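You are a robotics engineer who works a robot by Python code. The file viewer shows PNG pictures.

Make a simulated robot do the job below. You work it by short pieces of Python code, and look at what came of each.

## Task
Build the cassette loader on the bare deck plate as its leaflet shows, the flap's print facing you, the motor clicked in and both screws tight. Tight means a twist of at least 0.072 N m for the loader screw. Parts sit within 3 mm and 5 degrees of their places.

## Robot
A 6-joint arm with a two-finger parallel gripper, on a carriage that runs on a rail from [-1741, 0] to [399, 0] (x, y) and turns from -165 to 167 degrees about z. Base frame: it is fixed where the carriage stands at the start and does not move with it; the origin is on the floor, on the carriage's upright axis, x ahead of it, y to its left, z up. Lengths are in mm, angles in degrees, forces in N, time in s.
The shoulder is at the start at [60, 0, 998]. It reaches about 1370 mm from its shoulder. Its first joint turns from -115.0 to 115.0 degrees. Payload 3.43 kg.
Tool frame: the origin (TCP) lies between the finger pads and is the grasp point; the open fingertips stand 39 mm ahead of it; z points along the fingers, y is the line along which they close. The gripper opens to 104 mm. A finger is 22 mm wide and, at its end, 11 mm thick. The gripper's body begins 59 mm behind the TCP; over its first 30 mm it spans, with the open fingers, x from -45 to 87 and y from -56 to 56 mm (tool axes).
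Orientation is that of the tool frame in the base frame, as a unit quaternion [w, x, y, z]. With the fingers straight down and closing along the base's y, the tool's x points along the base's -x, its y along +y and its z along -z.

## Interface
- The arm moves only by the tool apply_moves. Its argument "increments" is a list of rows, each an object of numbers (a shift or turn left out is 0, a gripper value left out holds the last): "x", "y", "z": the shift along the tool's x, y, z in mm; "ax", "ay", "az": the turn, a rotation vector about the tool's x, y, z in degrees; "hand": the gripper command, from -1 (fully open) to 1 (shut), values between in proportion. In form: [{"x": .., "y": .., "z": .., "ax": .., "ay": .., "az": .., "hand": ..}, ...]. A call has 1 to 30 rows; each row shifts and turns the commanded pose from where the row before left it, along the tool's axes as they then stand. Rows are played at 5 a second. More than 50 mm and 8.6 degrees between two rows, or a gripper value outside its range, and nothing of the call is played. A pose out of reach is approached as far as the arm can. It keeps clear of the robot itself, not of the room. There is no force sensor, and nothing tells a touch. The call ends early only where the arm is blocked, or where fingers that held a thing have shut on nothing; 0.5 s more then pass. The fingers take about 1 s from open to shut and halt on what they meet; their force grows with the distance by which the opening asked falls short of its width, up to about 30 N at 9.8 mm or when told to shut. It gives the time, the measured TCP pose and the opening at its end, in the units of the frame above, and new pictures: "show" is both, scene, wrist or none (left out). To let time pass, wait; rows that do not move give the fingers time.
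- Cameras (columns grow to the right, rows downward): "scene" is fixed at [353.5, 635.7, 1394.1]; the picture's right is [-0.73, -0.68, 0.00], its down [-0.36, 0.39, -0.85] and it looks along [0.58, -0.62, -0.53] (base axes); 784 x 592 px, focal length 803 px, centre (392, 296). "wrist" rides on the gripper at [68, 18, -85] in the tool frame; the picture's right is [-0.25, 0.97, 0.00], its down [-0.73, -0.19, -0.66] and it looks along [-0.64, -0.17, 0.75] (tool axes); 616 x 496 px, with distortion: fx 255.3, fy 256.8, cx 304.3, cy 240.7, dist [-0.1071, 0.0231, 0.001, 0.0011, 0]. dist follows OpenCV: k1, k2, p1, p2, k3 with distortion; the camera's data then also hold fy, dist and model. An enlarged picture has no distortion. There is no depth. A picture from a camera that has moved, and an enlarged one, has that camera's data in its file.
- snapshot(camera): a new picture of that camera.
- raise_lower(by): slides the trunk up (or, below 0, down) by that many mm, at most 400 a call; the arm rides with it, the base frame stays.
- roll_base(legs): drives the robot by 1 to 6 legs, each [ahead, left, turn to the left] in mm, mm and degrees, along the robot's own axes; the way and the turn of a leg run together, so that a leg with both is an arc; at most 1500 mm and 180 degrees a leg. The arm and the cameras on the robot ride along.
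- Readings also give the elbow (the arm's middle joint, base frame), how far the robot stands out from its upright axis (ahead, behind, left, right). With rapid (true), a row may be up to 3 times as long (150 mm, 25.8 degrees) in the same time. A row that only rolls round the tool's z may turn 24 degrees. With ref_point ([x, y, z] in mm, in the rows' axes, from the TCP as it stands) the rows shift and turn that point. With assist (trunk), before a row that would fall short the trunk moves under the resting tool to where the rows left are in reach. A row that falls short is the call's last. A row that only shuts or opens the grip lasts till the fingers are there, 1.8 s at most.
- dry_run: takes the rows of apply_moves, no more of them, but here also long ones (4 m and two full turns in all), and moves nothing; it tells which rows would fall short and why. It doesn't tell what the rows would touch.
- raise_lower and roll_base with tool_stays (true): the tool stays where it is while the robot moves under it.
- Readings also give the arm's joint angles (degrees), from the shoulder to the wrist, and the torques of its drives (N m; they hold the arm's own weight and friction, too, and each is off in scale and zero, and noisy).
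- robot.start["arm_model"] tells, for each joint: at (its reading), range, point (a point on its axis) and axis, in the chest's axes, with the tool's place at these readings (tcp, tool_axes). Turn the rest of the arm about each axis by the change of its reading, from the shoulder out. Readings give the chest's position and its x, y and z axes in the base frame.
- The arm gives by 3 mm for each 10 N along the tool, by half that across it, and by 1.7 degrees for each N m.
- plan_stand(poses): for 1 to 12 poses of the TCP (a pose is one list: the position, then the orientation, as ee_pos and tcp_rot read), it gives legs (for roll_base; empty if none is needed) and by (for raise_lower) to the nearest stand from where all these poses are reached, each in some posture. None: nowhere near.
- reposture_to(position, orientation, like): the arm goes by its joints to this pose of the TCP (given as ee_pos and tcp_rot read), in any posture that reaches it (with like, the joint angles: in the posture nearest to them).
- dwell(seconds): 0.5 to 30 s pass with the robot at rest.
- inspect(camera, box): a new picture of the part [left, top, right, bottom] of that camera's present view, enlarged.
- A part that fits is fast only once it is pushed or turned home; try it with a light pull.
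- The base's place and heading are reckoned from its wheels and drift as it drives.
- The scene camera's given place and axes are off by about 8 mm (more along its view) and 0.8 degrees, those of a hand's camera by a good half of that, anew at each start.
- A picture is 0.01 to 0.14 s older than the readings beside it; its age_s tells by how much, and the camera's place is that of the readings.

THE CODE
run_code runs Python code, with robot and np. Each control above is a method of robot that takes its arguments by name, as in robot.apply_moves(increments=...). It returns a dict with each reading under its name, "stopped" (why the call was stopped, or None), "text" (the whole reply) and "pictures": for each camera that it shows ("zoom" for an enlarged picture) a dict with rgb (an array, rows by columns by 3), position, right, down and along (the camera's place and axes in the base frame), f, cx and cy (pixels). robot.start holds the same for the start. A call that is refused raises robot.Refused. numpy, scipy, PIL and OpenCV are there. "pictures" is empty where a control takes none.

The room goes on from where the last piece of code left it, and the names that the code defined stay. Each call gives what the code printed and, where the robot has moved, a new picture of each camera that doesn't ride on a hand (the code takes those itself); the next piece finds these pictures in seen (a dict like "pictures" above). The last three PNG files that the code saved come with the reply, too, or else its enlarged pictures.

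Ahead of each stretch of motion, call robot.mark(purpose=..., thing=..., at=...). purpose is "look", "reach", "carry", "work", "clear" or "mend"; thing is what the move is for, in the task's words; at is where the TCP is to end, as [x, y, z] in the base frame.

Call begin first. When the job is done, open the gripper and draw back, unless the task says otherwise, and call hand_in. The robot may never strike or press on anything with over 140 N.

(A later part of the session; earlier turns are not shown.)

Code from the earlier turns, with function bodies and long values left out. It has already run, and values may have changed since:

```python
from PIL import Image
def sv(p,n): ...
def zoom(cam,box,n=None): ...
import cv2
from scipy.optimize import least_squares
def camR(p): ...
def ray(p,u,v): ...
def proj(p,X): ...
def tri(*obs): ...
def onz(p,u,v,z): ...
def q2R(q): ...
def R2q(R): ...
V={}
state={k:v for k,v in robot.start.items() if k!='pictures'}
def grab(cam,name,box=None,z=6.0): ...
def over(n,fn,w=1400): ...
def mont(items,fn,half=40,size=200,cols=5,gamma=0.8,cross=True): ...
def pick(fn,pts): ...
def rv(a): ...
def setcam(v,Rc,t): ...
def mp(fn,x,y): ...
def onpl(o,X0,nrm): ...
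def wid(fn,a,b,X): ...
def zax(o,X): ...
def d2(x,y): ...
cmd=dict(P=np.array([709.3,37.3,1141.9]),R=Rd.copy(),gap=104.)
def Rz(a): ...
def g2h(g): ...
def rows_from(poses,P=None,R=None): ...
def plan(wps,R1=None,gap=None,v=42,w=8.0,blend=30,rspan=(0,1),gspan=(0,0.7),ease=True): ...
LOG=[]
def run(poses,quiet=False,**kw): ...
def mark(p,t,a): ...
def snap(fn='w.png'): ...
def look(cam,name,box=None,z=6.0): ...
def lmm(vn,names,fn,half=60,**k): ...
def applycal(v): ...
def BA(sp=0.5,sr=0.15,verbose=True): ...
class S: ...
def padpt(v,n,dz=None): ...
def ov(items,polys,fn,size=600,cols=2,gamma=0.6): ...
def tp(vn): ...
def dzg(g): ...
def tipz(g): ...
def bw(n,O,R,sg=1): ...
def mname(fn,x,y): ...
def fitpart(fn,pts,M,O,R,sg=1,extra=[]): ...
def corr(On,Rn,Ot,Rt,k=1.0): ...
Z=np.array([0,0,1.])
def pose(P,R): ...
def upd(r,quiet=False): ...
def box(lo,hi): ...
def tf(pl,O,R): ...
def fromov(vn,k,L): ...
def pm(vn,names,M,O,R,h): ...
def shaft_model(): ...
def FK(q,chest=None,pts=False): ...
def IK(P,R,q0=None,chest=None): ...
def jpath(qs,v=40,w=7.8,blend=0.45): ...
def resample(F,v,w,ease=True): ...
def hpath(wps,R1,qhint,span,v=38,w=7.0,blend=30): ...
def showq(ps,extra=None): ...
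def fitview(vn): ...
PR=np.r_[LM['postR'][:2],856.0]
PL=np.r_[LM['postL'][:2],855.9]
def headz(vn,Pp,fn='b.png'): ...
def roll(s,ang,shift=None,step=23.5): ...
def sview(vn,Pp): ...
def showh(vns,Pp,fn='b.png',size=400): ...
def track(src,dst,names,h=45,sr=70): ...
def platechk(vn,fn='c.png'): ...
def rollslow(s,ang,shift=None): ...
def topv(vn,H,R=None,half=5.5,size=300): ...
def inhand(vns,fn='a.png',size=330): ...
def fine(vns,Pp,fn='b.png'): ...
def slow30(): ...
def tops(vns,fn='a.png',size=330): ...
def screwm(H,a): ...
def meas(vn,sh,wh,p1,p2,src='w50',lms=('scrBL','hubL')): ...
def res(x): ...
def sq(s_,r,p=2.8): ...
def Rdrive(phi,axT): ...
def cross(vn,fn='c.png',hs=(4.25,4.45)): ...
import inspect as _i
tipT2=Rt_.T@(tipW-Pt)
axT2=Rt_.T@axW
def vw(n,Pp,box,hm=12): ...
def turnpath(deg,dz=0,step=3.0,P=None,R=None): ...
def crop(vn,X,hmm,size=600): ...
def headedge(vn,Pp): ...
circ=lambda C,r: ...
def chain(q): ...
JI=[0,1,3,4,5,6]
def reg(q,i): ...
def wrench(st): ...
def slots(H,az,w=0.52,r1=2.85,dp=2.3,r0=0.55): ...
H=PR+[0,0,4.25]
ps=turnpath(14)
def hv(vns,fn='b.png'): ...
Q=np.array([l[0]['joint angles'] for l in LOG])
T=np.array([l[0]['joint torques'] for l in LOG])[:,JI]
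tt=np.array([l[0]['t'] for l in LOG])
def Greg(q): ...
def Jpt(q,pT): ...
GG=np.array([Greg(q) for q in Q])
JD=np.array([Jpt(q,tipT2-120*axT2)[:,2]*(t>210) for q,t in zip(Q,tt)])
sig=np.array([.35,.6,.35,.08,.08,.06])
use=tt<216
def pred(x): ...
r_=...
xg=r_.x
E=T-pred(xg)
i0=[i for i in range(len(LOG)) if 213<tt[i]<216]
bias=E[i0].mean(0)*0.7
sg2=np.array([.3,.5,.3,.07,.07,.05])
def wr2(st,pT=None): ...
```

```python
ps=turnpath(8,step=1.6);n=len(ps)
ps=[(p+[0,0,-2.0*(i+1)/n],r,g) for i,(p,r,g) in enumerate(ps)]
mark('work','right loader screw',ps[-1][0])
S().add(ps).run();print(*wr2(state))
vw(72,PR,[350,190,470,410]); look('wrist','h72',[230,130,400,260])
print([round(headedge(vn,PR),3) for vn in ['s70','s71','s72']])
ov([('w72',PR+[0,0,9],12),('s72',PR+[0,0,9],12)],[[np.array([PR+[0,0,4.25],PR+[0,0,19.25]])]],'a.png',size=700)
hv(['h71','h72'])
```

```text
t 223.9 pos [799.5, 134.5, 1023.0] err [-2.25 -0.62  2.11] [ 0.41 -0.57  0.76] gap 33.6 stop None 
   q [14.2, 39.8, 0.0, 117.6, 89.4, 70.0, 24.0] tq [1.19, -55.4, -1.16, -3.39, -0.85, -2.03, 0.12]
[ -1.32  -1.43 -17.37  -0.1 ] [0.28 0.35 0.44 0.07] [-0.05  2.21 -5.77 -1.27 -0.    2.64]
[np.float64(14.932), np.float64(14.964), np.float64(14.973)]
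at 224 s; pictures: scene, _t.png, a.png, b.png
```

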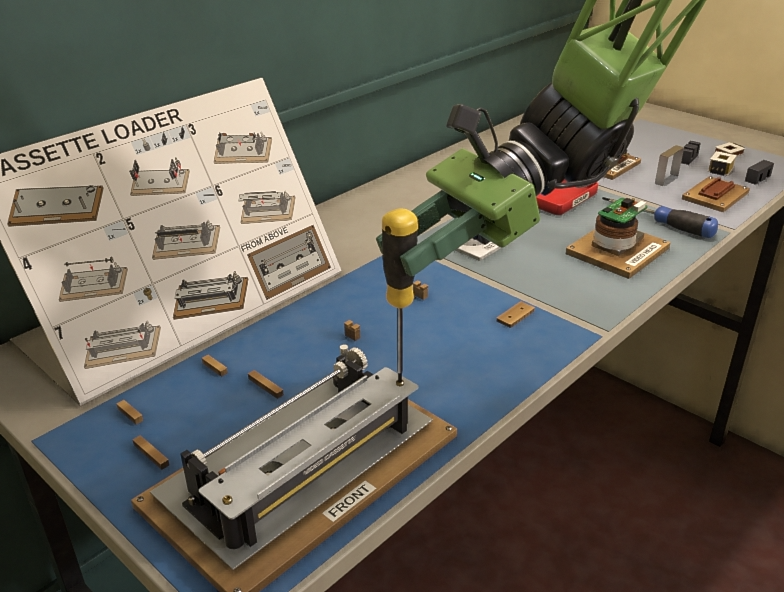

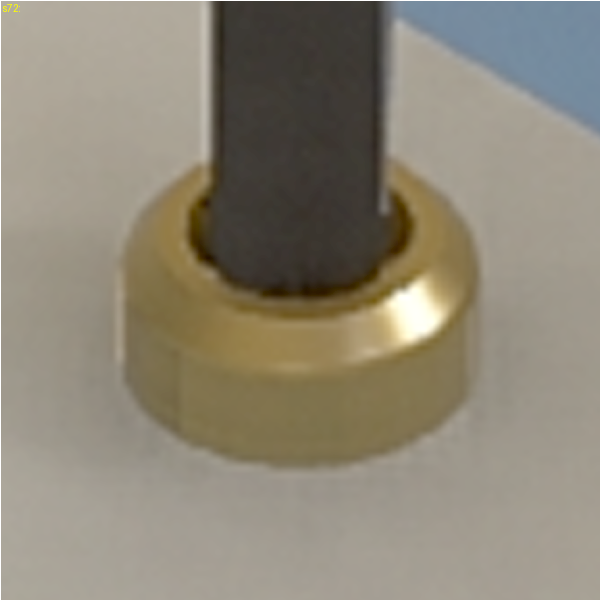

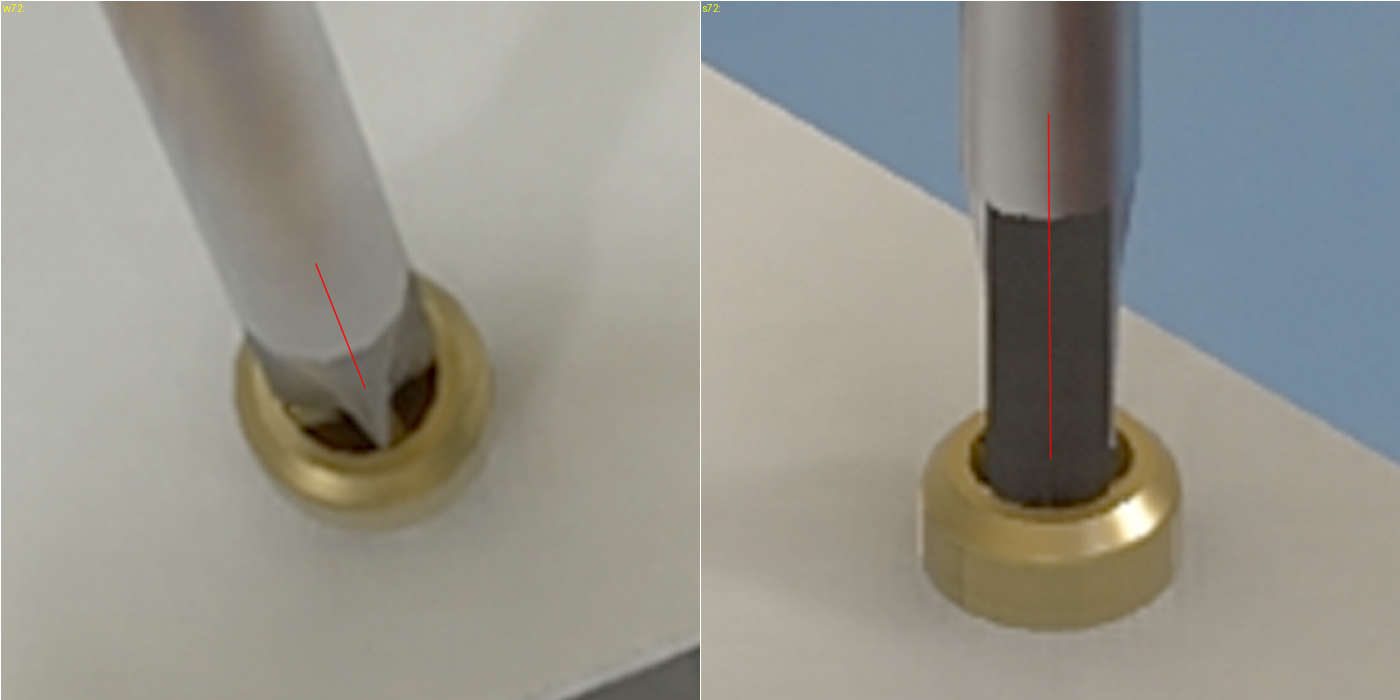

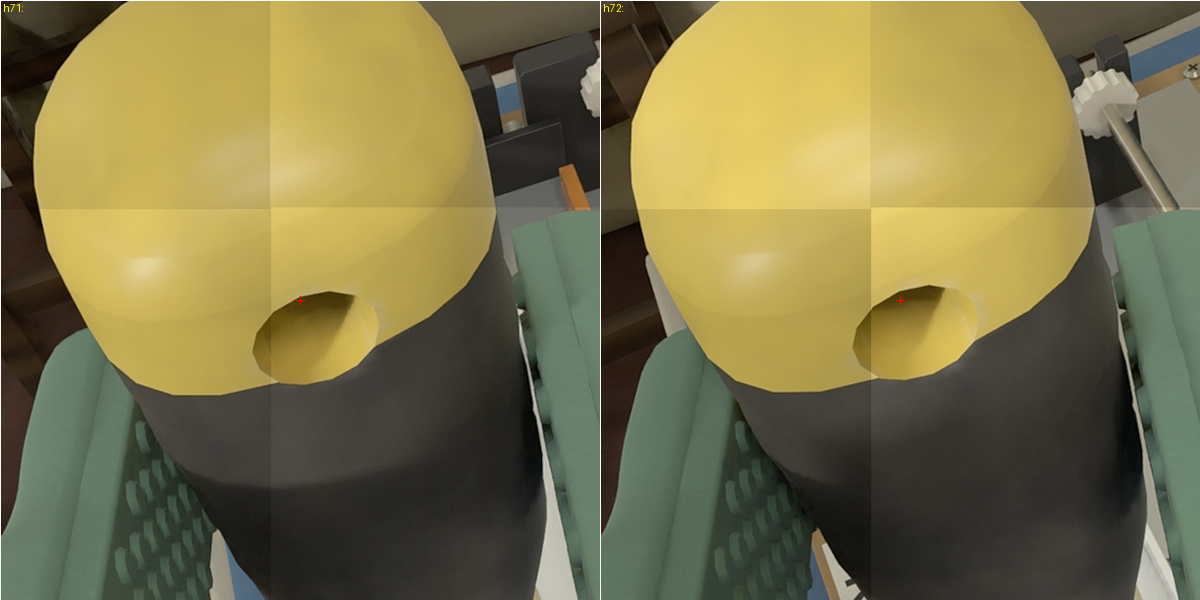

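```python
from scipy import ndimage as ndi
def toolview(vn,N=900,half=330):
    v=V[vn];Pt,Rt_=tp(vn);c=proj(v,Pt+Rt_@(tipT2-180*axT2));im=crop(v,c,half,N).astype(float)
    s=N/(2*half);f=v['f']*s;c0=(np.array([v['cx'],v['cy']])-c)*s+N/2-0.5
    Rc=Rt_.T@np.array([v['right'],v['down'],v['along']]).T;o=Rt_.T@(v['position']-Pt)
    return im,f,c0,Rc,o
def yel(im): return ndi.gaussian_filter(np.minimum(im[...,0],im[...,1]*1.25)-im[...,2],1.2)
def slide(a,b,fn='b.png'):
    ia,f,c0,Rc,o=toolview(a);ib=toolview(b)[0];ya,yb=yel(ia),yel(ib)
    m=(ya>38).astype('u1');cs,_=cv2.findContours(m,cv2.RETR_EXTERNAL,cv2.CHAIN_APPROX_NONE);c=max(cs,key=len)[:,0].astype(float)
    cs_=ndi.gaussian_filter1d(c,4,axis=0,mode='wrap');t=np.gradient(cs_,axis=0);t/=np.linalg.norm(t,axis=1)[:,None];nrm=np.c_[-t[:,1],t[:,0]]
    k=(c[:,1]>25);c,nrm=cs_[k][::3],nrm[k][::3];u=np.arange(-14,14.1,.25)
    def edge(y):
        pr=ndi.map_coordinates(y,[(c[:,1,None]+nrm[:,1,None]*u),(c[:,0,None]+nrm[:,0,None]*u)],order=1);g=np.abs(np.gradient(pr,axis=1));g=np.maximum(g-0.5*g.max(1)[:,None],0)
        return (g*u).sum(1)/g.sum(1)
    d=edge(yb)-edge(ya)
    rays=(np.c_[(c-c0)/f,np.ones(len(c))])@Rc.T
    up=-axT2;C=tipT2+180*up;ey=np.array([0,1.,0]);ey-=up*(ey@up);ey/=np.linalg.norm(ey);ex=np.cross(ey,up)
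    rp=rays-np.outer(rays@up,up);op=(o-C)-up*((o-C)@up);A=(rp**2).sum(1);B=rp@op;D=B**2-A*(op@op-17.0**2)
    X=o+rays*((-B-np.sqrt(np.maximum(D,0)))/A)[:,None]
    def pj(X): q=(X-o)@Rc;return f*q[:,:2]/q[:,2:]+c0
    G=tipT2+160*up
    mo=[np.tile(up,(len(X),1)),np.cross(up,X-C)/16.8,np.tile(ey,(len(X),1)),np.tile(ex,(len(X),1))]
    J=np.array([((pj(X+.01*m_)-pj(X))*nrm).sum(1)/.01 for m_ in mo]).T
    r=least_squares(lambda x:J@x-d,np.zeros(4),loss='cauchy',f_scale=.3)
    print(a,b,'slide up, twist ccw (mm at the pads), y, x:',r.x.round(3),'rms',np.median(np.abs(r.fun)).round(2),'sd',(np.sqrt(np.diag(np.linalg.inv(J.T@J)))*.5).round(3))
    im=ia.astype('u1').copy()
    for p,e in zip(c,r.fun): cv2.circle(im,tuple(p.astype(int).tolist()),2,(0,255,0) if abs(e)<.6 else (255,0,0),-1)
    Image.fromarray(im).save(fn);return r.x
slide('h70','h71');slide('h71','h72');
```

```text
h70 h71 slide up, twist ccw (mm at the pads), y, x: [0.45 0.22 0.02 0.54] rms 0.61 sd [0.01 0.   0.   0.01]
h71 h72 slide up, twist ccw (mm at the pads), y, x: [ 0.33  0.15 -0.12 -0.11] rms 0.51 sd [0.01 0.01 0.   0.01]
at 224 s; pictures: b.png
```

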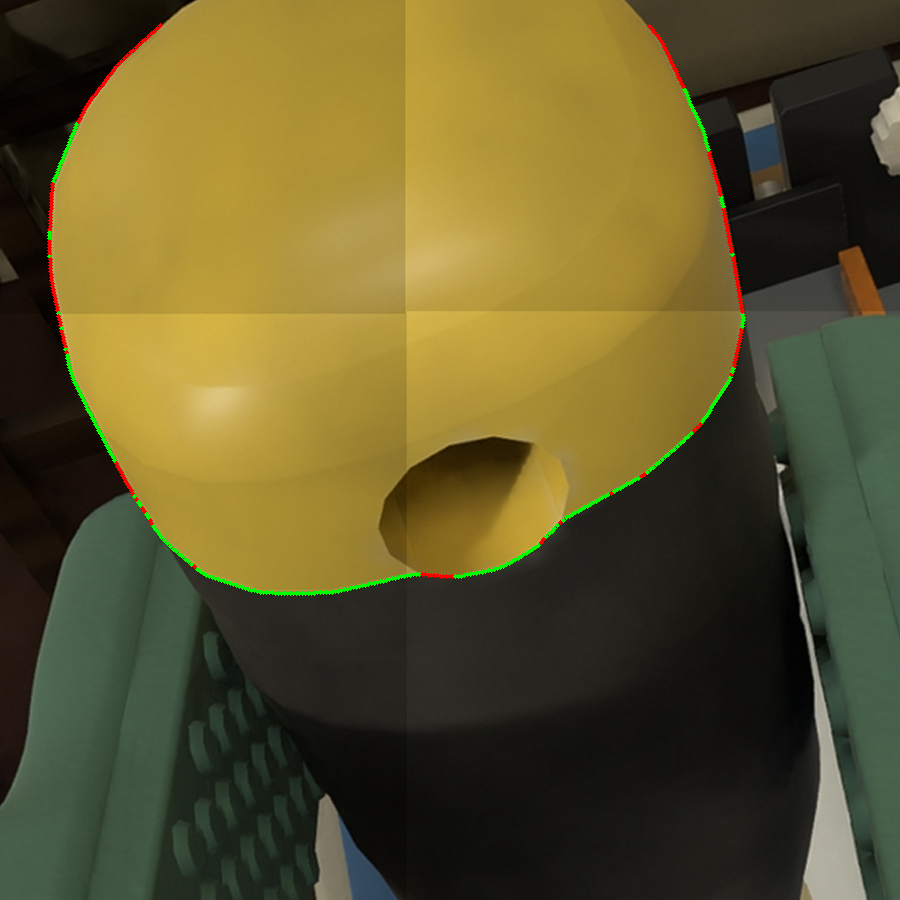

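```python
ps=turnpath(16,step=2.7);n=len(ps)
ps=[(p+[0,0,-1.3*(i+1)/n],r,g) for i,(p,r,g) in enumerate(ps)]
mark('work','right loader screw',ps[-1][0])
S().add(ps).run();print(*wr2(state))
vw(73,PR,[350,190,470,410]); look('wrist','h73',[230,130,400,260])
print([round(headedge(vn,PR),3) for vn in ['s70','s71','s72','s73']])
slide('h72','h73','/tmp/_t.png');slide('h71','h73','/tmp/_t.png')
ov([('w73',PR+[0,0,9],12),('s73',PR+[0,0,9],12)],[[np.array([PR+[0,0,4.25],PR+[0,0,19.25]])]],'a.png',size=700)
hv(['h72','h73'])
```

```text
t 225.4 pos [793.7, 135.6, 1023.0] err [-3.71 -1.13  3.43] [ 0.37 -0.59  0.84] gap 34.2 stop None 
   q [12.8, 37.6, 0.0, 125.2, 108.3, 65.0, 17.4] tq [0.98, -52.72, -0.67, -3.24, -0.33, -2.22, 0.12]
[ -0.65  -0.89 -17.48  -0.27] [0.36 0.35 0.5  0.07] [-0.02  0.22 -8.04 -2.32 -1.66  3.91]
[np.float64(14.932), np.float64(14.964), np.float64(14.973), np.float64(15.023)]
h72 h73 slide up, twist ccw (mm at the pads), y, x: [1.32 0.46 0.02 0.47] rms 0.75 sd [0.01 0.01 0.   0.01]
h71 h73 slide up, twist ccw (mm at the pads), y, x: [ 0.27 -0.21 -0.04 -0.52] rms 1.32 sd [0.01 0.01 0.   0.01]
at 225 s; pictures: scene, _t.png, a.png, b.png
```

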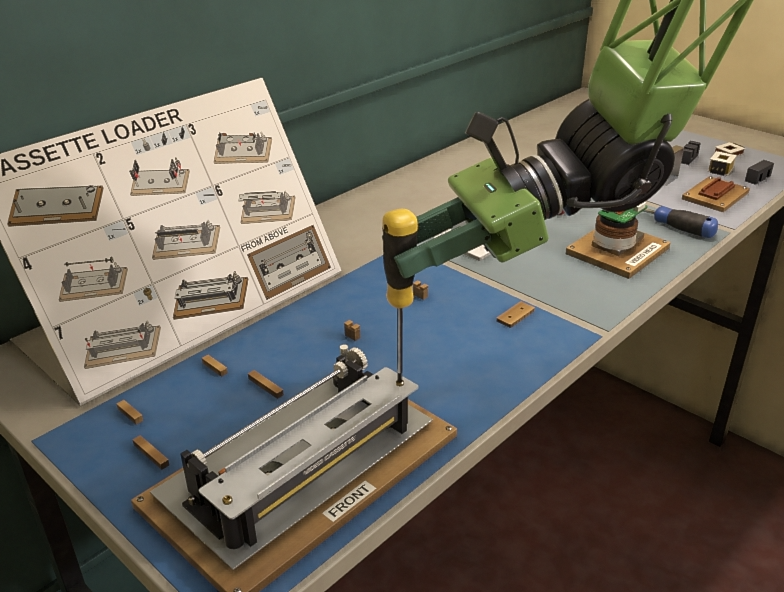

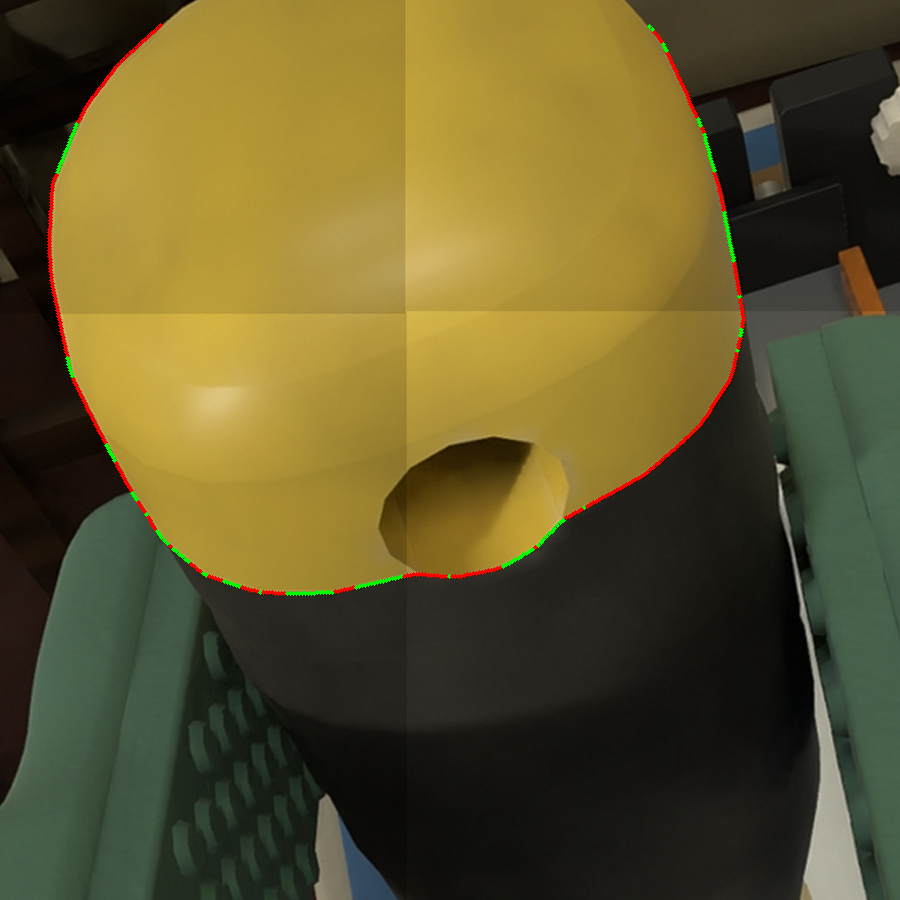

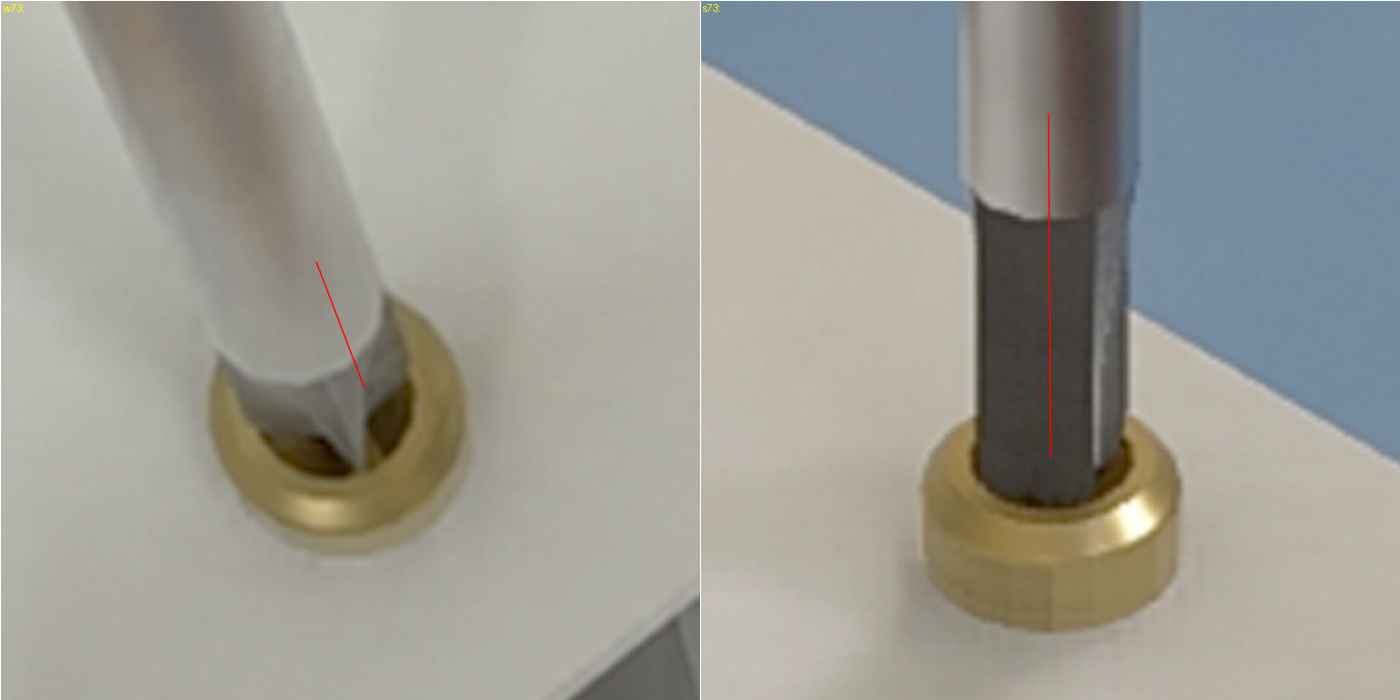

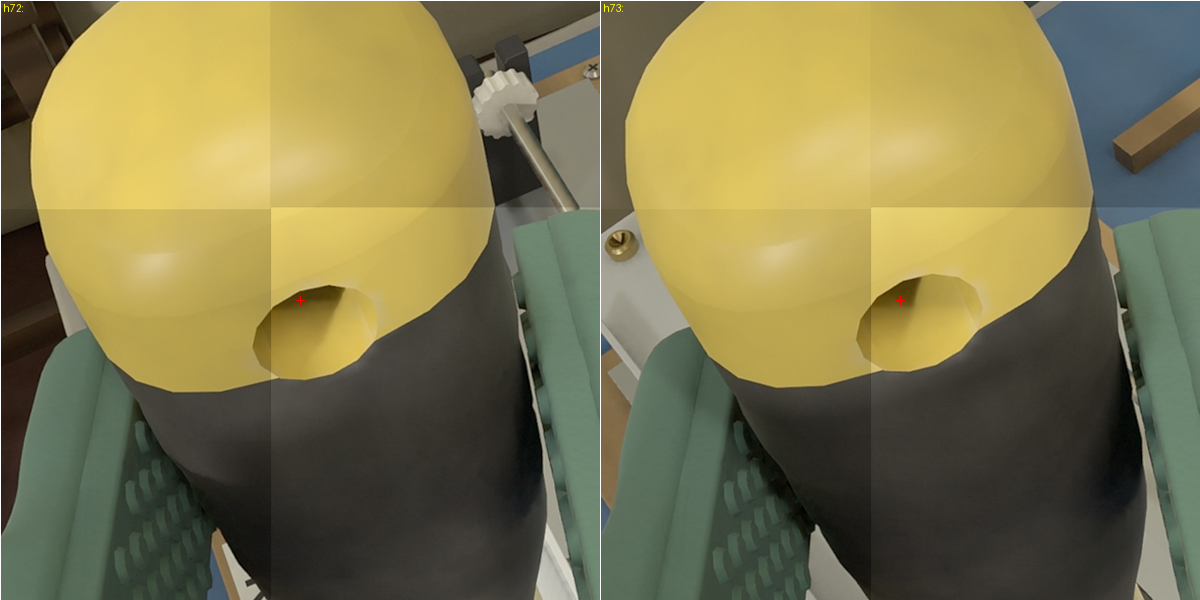

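```python
pick('a.png',[(333,408,'headR')]); fitview('w73')
Pt,Rt_=tp('w73');tipT3=Rt_.T@(PR+[0,0,0.35]-Pt);print(tipT3,tipT2)
Gc=tipT2-160*axT2;axT3=(tipT3-Gc)/np.linalg.norm(tipT3-Gc);print(axT3,np.linalg.norm(tipT3-Gc),Rt_@axT3)
tipT3=Gc+axT3*(160-2.2)
RL_=Rdrive(103,axT3);PLc=PL+[0,0,4.45+7]-RL_@tipT3+[2,0.5,1]
P0=cmd['P'].copy()
s=S().go(P0+[0,0,32],PLc+[0,0,14],PLc,R1=RL_,rspan=(0.15,0.85),blend=14,v=28,w=6)
s.p[0]=(s.p[0][0],s.p[0][1],0)
showq(s.p,lambda p:p[0]+p[1]@tipT3);s.dry()
keep=tipT2,axT2;tipT2,axT2=tipT3,axT3
ps=turnpath(80,step=5,P=PLc-[0,0,12],R=RL_);tipT2,axT2=keep
print(robot.dry_run(increments=rows_from(s.p[1::2]+ps))['text'])
```

```text
w73 P [ 794.87  135.46 1023.06] d [ 1.17 -0.14  0.06 -0.   -0.03 -0.  ] vs cmd [-2.54 -1.28  3.48] [ 0.37 -0.62  0.83] res [0.1]
[-152.36    0.14   69.9 ] [-153.52    1.26   70.56]
[-0.95  0.    0.32] 158.6819357935196 [ 0.01  0.   -1.  ]
[ 797.41  136.73 1030.02] z [ 0.47  0.82 -0.33] x [0.17 0.28 0.94] [ 12.45  36.89   0.   124.89 108.68  63.77  18.72] 0.0 [804.46 150.85 864.02]
[ 797.7   141.82 1049.28] z [ 0.47  0.82 -0.33] x [0.17 0.28 0.94] [ 12.    35.29   0.   124.48 108.18  62.99  20.81] 0.0 [804.74 155.94 883.27]
[ 799.1   167.01 1051.13] z [ 0.41  0.85 -0.33] x [0.15 0.29 0.94] [ 10.3   35.69   0.   122.77 105.22  63.45  22.47] 0.0 [805.19 181.67 885.13]
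[ 800.49  191.9  1050.77] z [ 0.32  0.89 -0.33] x [0.12 0.31 0.94] [  8.81  36.57   0.   120.24 100.28  64.74  24.64] 0.0 [805.15 207.21 884.78]
[ 801.87  216.78 1050.4 ] z [ 0.23  0.92 -0.33] x [0.09 0.32 0.94] [  7.24  37.53   0.   117.52  95.52  66.26  26.79] 0.0 [805.05 232.6  884.43]
[ 803.26  241.66 1050.04] z [ 0.14  0.93 -0.33] x [0.05 0.32 0.95] [  5.61  38.57   0.   114.61  90.96  68.02  28.88] 0.0 [804.9  257.84 884.08]
[ 804.65  266.55 1049.68] z [ 0.04  0.94 -0.33] x [0.02 0.33 0.95] [  3.92  39.7    0.   111.52  86.59  70.02  30.9 ] 0.0 [804.73 282.92 883.73]
[ 806.04  291.43 1049.31] z [-0.05  0.94 -0.33] x [-0.01  0.33  0.95] [  2.18  40.92   0.   108.23  82.45  72.26  32.83] 0.0 [804.55 307.84 883.37]
[ 807.42  316.32 1048.95] z [-0.15  0.93 -0.33] x [-0.05  0.32  0.95] [  0.39  42.22   0.   104.75  78.52  74.75  34.66] 0.0 [804.37 332.6  883.02]
[ 808.85  341.88 1048.58] z [-0.21  0.92 -0.32] x [-0.07  0.32  0.95] [ -1.44  43.3    0.   101.94  76.32  76.36  36.1 ] 0.0 [804.71 357.98 882.65]
[ 809.95  361.73 1044.57] z [-0.21  0.92 -0.32] x [-0.07  0.32  0.95] [ -2.81  43.8    0.   101.35  77.38  75.62  36.37] 0.0 [805.81 377.83 878.65]
[ 810.    362.5  1034.27] z [-0.21  0.92 -0.32] x [-0.07  0.32  0.95] [ -2.86  44.46   0.   101.52  77.63  75.41  35.53] 0.0 [805.85 378.6  868.35]
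12 rows; every row is in reach
would fall short: row 20, 21, 22 (row 20: joint 4 at its end (1 is at the shoulder); short by 3.0 mm and 3.0 degrees; no clear posture reaches the last pose from here; it does with the tool turned by [4.0, 2.0, 14.0] degrees about the base axes; with assist the robot looks for a place from which the rows are in reach)
at 225 s; pictures: scene
```

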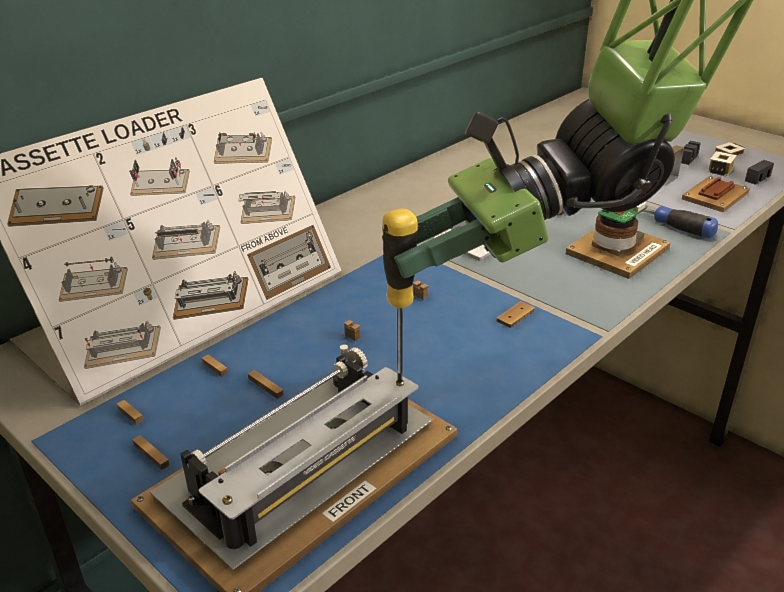

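```python
P0=cmd['P'].copy();R0=cmd['R'].copy()
s=S().add([(P0+[0,0,2.5],R0,0),(P0+[0,0,8],R0,None)]).go(P0+[0,0,34],PLc+[0,0,16],PLc,R1=RL_,rspan=(0.12,0.85),blend=14,v=26,w=6)
mark('carry','screwdriver to the left loader screw',PLc)
s.run();print(*wr2(state))
look('wrist','w74',[200,120,420,345]);look('scene','s74',[150,250,470,540])
cross('s74','c.png')
Pt,Rt_=tp('w74');tipW=Pt+Rt_@tipT3
ov([('w74',PL+[0,0,13],20),('s74',PL+[0,0,13],20)],[[np.array([PL+[0,0,4.45],PL+[0,0,30]])],[np.array([tipW,tipW-15*Rt_@axT3])]],'a.png',size=700)
```

```text
t 228.7 pos [808.5, 363.1, 1035.5] err [-1.5   0.6   1.23] [ 0.45  0.01 -0.15] gap 34.2 stop None 
   q [-2.8, 44.3, 0.0, 101.9, 78.0, 75.7, 35.2] tq [0.66, -78.35, -1.04, -8.48, 1.02, 1.53, -0.11]
[-0.29 -1.35  0.63  0.05] [0.21 0.33 0.37 0.07] [-1.17 -1.76 -0.14 -0.4  -0.87  0.3 ]
at 229 s; pictures: scene, c.png, a.png
```

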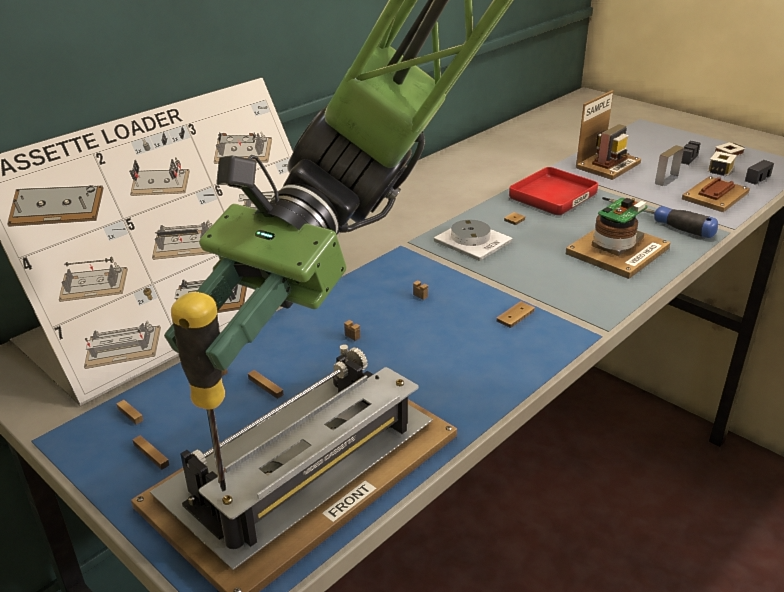

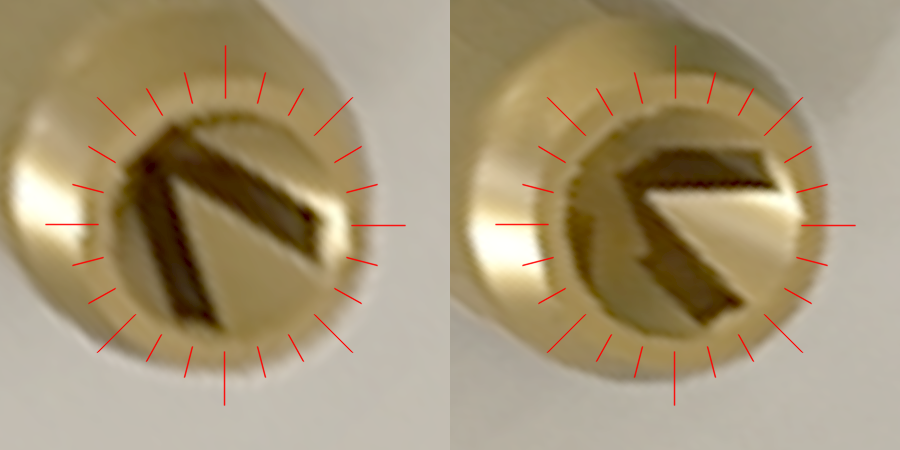

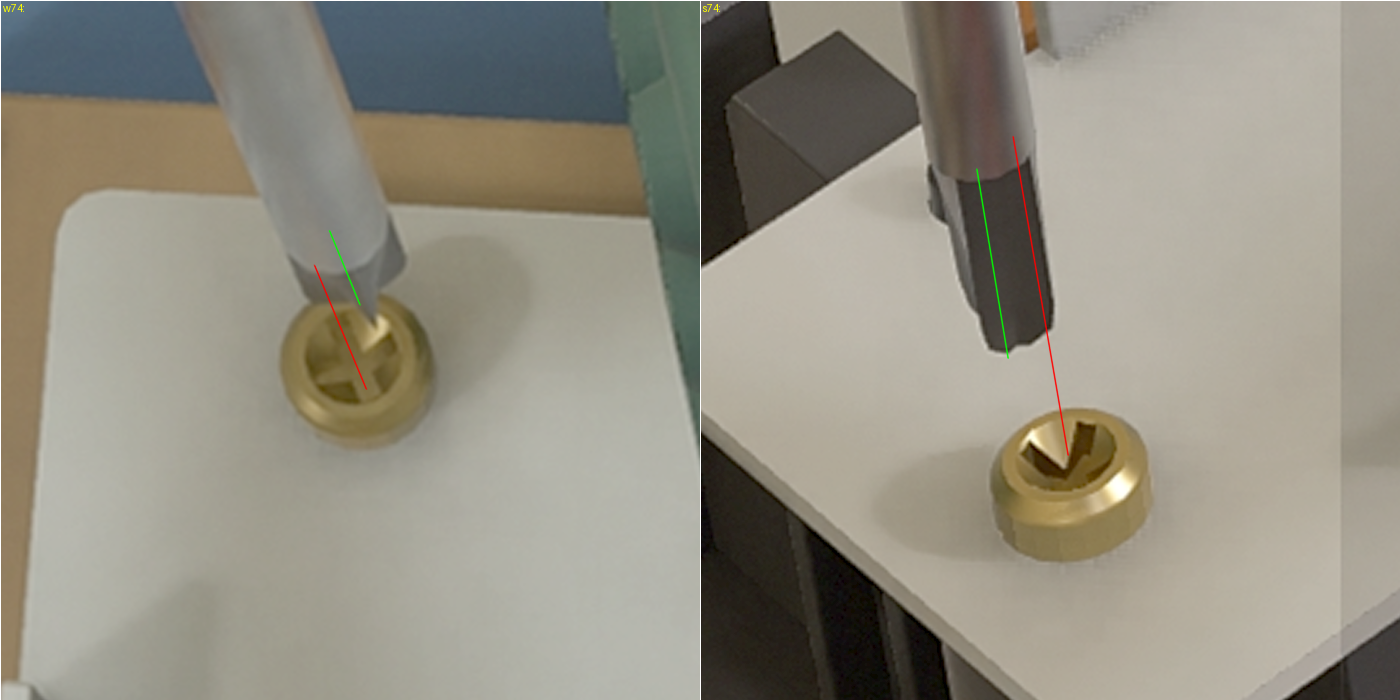

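```python
o1=mp('a.png',337,226);o2=mp('a.png',981,155)
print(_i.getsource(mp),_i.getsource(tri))
pick('a.png',[(355,356,'headL')]); fitview('w74')
print(tri(o1,o2))
```

```text
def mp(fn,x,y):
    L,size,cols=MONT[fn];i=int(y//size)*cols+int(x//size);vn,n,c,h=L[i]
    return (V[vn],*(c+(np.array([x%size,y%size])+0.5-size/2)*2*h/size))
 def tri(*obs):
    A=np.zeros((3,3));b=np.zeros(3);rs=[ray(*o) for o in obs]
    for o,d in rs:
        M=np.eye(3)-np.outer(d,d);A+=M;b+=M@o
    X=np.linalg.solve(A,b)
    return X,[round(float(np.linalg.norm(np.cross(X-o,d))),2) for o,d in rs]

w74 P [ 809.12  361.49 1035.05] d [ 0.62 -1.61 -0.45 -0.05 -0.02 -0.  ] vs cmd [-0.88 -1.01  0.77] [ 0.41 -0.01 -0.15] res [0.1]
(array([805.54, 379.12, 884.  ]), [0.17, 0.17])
at 229 s; pictures: none, as the robot has not moved
```

```python
Pt,Rt_=tp('w74');Bk=np.array([805.54,379.12,884.0]);print(Pt+Rt_@(tipT3-15*axT3),Rt_@axT3)
BT=Rt_.T@(Bk-Pt);axT4=(BT-Gc)/np.linalg.norm(BT-Gc);tipT4=BT+15*axT4;print(tipT4,axT4,Rt_@axT4)
def wings(vn,tipT_,axT_,az):
    Pt,Rt_=tp(vn);t=Pt+Rt_@tipT_;a=Rt_@axT_
    return [np.array([t-3.0*a,t-3.0*a+Rz(az+90*k)@[3.4,0,0]]) for k in range(4)]
HL=PL+[0,0,4.45]
ov([('w74',PL+[0,0,9],9),('s74',PL+[0,0,9],9)],[slots(HL,28,r1=2.75),wings('w74',tipT4,axT4,119)],'a.png',size=700,gamma=0.45)
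ov([('w65',PR+[0,0,9],9),('s65',PR+[0,0,9],9)],[slots(H,62,r1=2.75),wings('w65',tipT2,axT2,158.5)],'b.png',size=700,gamma=0.45)
```

```text
[805.05 378.67 884.24] [ 0.    0.01 -1.  ]
[-151.64    0.78   70.04] [-0.94  0.01  0.33] [ 0.    0.01 -1.  ]
at 229 s; pictures: a.png, b.png
```

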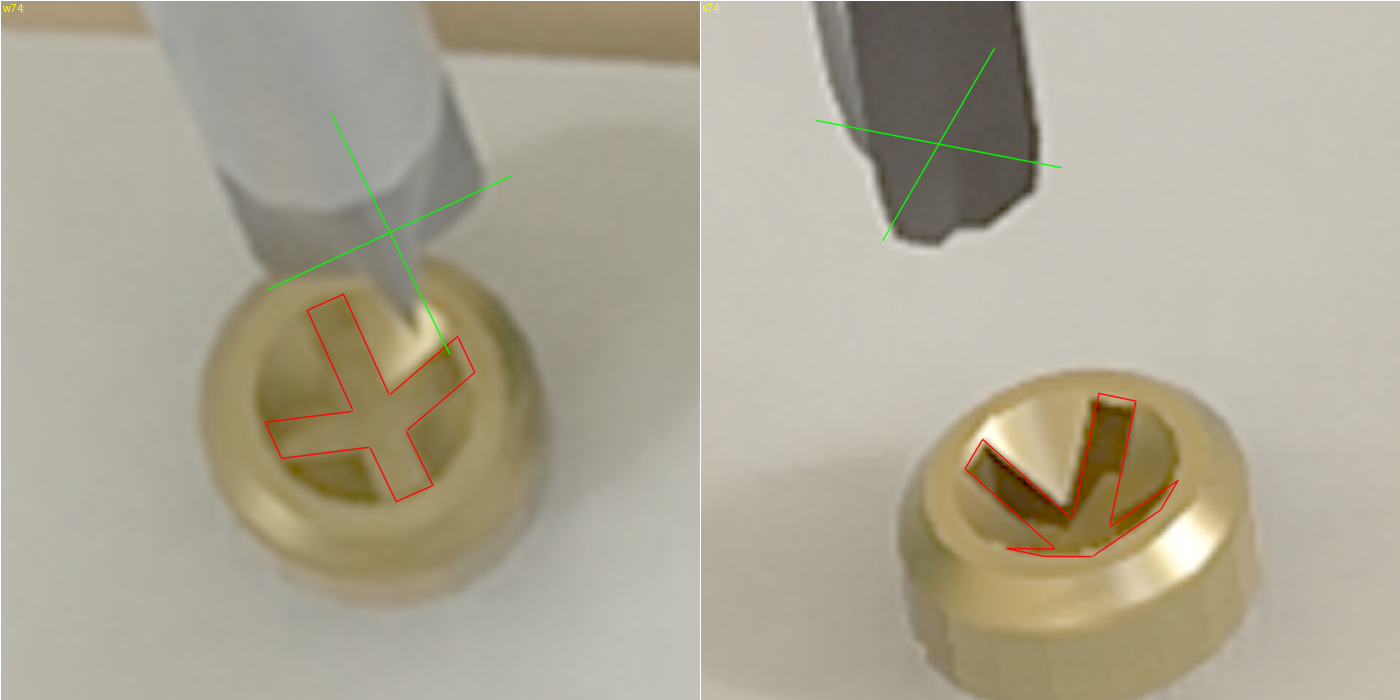

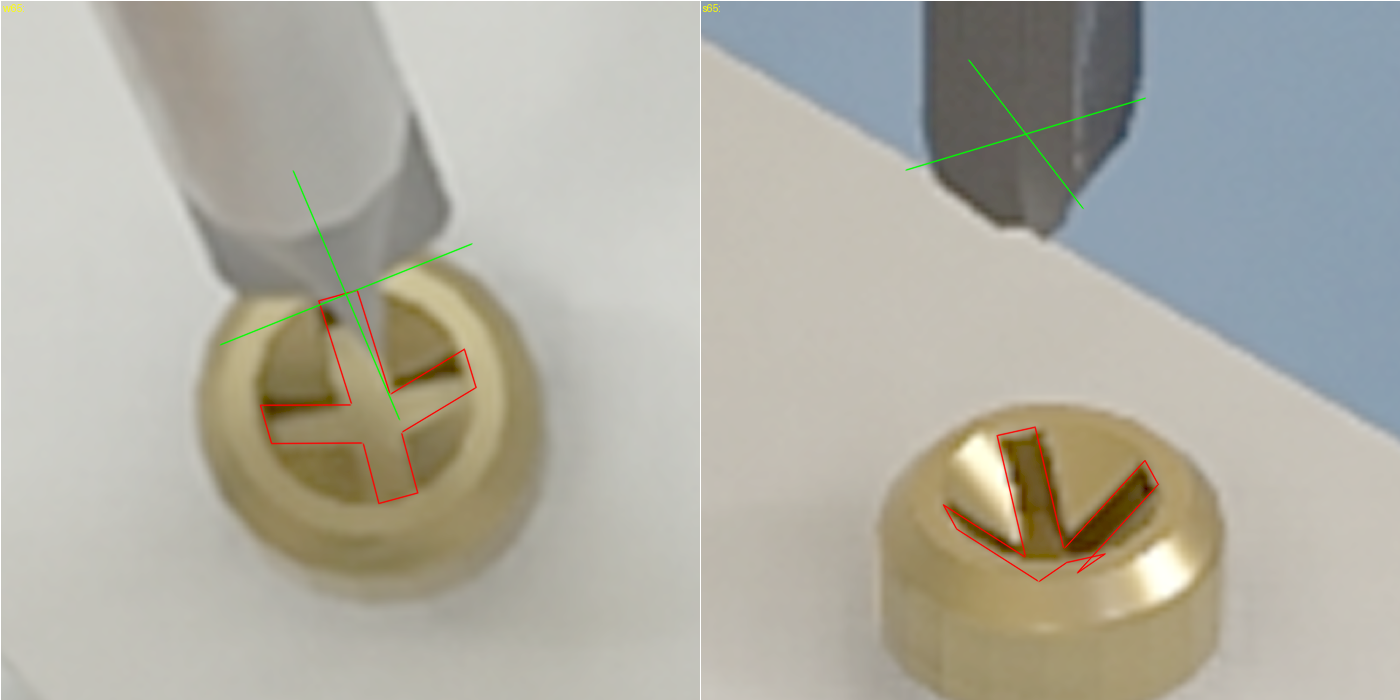

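```python
tipT2,axT2=tipT4,axT4
tipW=Pt+Rt_@tipT2
P1,R1=corr(tipW,Rt_,HL+[0,0,-0.3],Rdrive(103,axT2));print(P1-cmd['P'])
mark('work','left loader screw',P1)
S().go(P1+[0,0,3],P1,R1=R1,rspan=(0,0.7),v=3,w=2,blend=2).run();print(*wr2(state))
BL=[170,400,290,530]
vw(75,PL+[0,0,.2],BL)
```

```text
[-1.12  0.52 -8.81]
t 230.1 pos [806.7, 362.7, 1026.3] err [-2.18 -0.32  0.83] [ 0.38 -0.13  0.27] gap 34.2 stop None 
   q [-2.9, 44.7, 0.0, 102.0, 77.3, 75.3, 35.0] tq [-0.43, -77.71, -1.45, -8.88, 1.4, 1.8, -0.18]
[ 0.15  0.55  0.54 -0.  ] [0.21 0.32 0.38 0.07] [-0.34 -0.   -0.84 -0.22 -0.16  0.4 ]
at 230 s; pictures: scene, a.png
```

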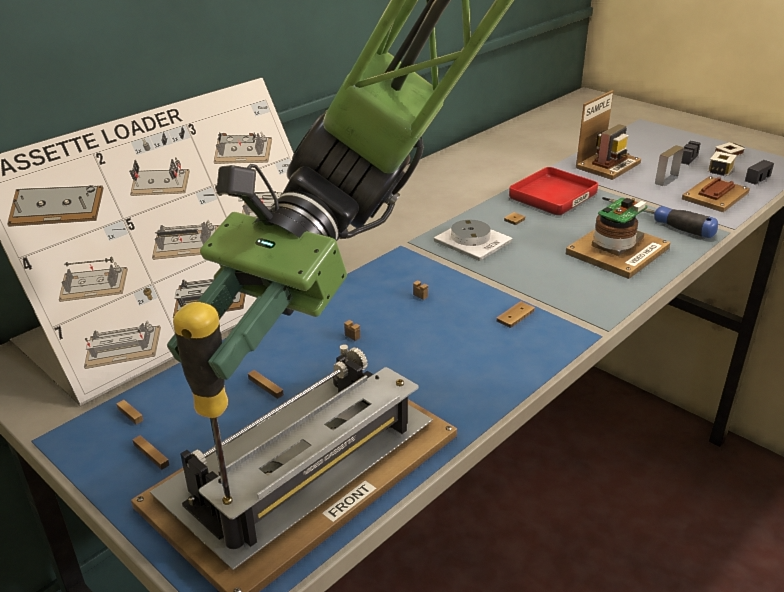

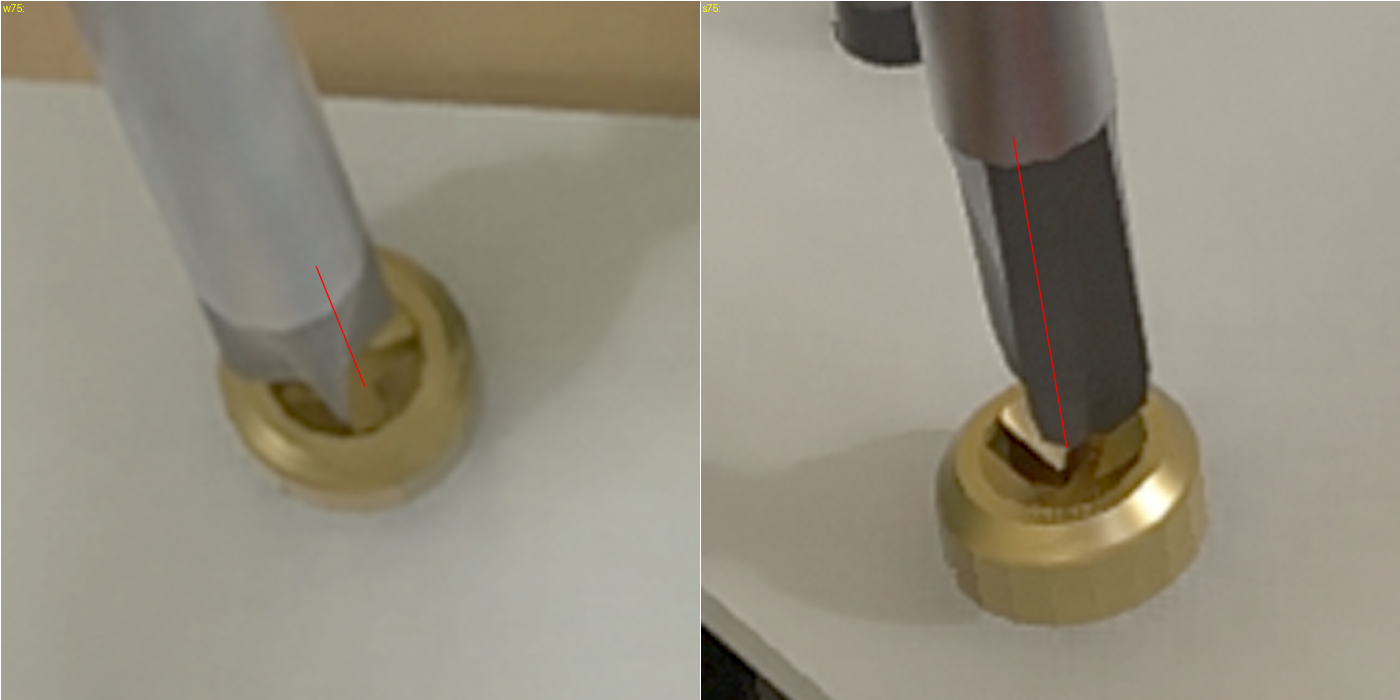

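```python
o2=mp('a.png',1027,118)
pick('a.png',[(344,358,'headL')]); fitview('w75')
Pt,Rt_=tp('w75');Bm=Pt+Rt_@(tipT2-15*axT2);o1=(V['w75'],*proj(V['w75'],Bm))
Bk,e=tri(o1,o2);print(Bm-HL,Bk-HL,e,Rt_@axT2)
```

```text
w75 P [ 807.36  361.91 1026.02] d [ 0.66 -0.79 -0.28 -0.02 -0.02 -0.  ] vs cmd [-1.51 -1.11  0.55] [ 0.35 -0.15  0.27] res [0.1]
[-0.39 -0.28 14.44] [-0.22 -0.57 15.61] [0.04, 0.04] [ 0. -0. -1.]
at 230 s; pictures: none, as the robot has not moved
```

```python
P0=cmd['P'].copy()
S().go(P0+[0.2,0.35,-1.0],P0+[0.2,0.35,-4.2],v=1.3,blend=0.5).run();print(*wr2(state))
vw(76,PL+[0,0,.2],BL); look('wrist','h76',[230,130,400,260])
```

```text
t 231.3 pos [806.7, 362.6, 1022.7] err [-2.38 -0.77  1.43] [ 0.46 -0.32  0.13] gap 34.2 stop None 
   q [-2.9, 44.9, 0.0, 102.1, 77.6, 75.2, 34.4] tq [0.29, -73.1, -1.31, -6.74, 0.3, 0.85, -0.02]
[-0.93 -0.75 -4.83  0.08] [0.21 0.32 0.38 0.07] [-0.14  0.53 -1.2  -0.21  0.03  0.49]
at 231 s; pictures: scene, a.png
```

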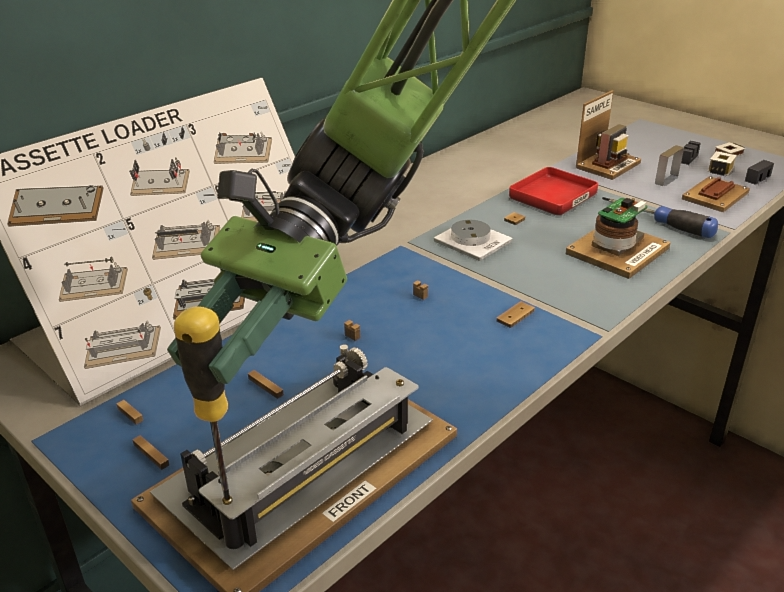

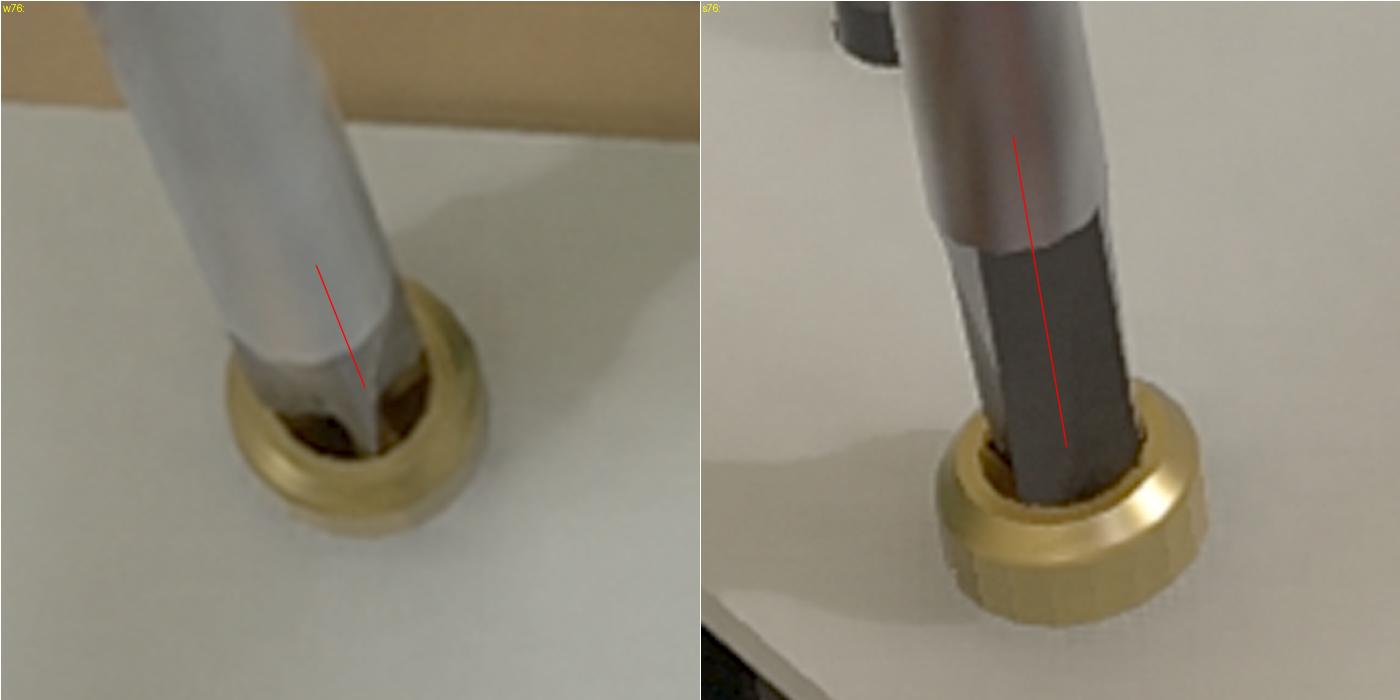

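```python
print(robot.dry_run(increments=rows_from(turnpath(66,dz=-3,step=3)))['text'])
ps=turnpath(45,dz=-1.8,step=3.2)
ps[-1]=(ps[-1][0],ps[-1][1],29.9)
mark('work','left loader screw',ps[-1][0])
S().add(ps).run();print(*wr2(state))
vw(77,PL+[0,0,.2],BL); look('wrist','h77',[230,130,400,260])
print([round(headedge(vn,PL),3) for vn in ['s74','s75','s76','s77']])
slide('h76','h77','/tmp/_t.png')
ov([('w77',PL+[0,0,9],12),('s77',PL+[0,0,9],12)],[[np.array([HL,HL+[0,0,15]])]],'a.png',size=700)
hv(['h76','h77'])
```

```text
every row is in reach
t 235.3 pos [792.6, 363.7, 1022.7] err [-3.89 -1.41  3.24] [ 0.4  -0.48  0.63] gap 34.2 stop None 
   q [-7.9, 38.1, 0.0, 123.1, 131.2, 57.9, 14.8] tq [-0.8, -61.59, -1.45, -3.66, -0.03, 0.12, 0.3]
[-2.31  0.56 -7.36 -0.21] [0.41 0.37 0.54 0.07] [-0.11 -0.92 -3.56 -1.1  -1.63  1.48]
[np.float64(15.246), np.float64(15.251), np.float64(15.267), np.float64(15.321)]
h76 h77 slide up, twist ccw (mm at the pads), y, x: [ 0.07  0.12 -0.07 -0.04] rms 0.29 sd [0.01 0.   0.   0.01]
at 235 s; pictures: scene, _t.png, a.png, b.png
```

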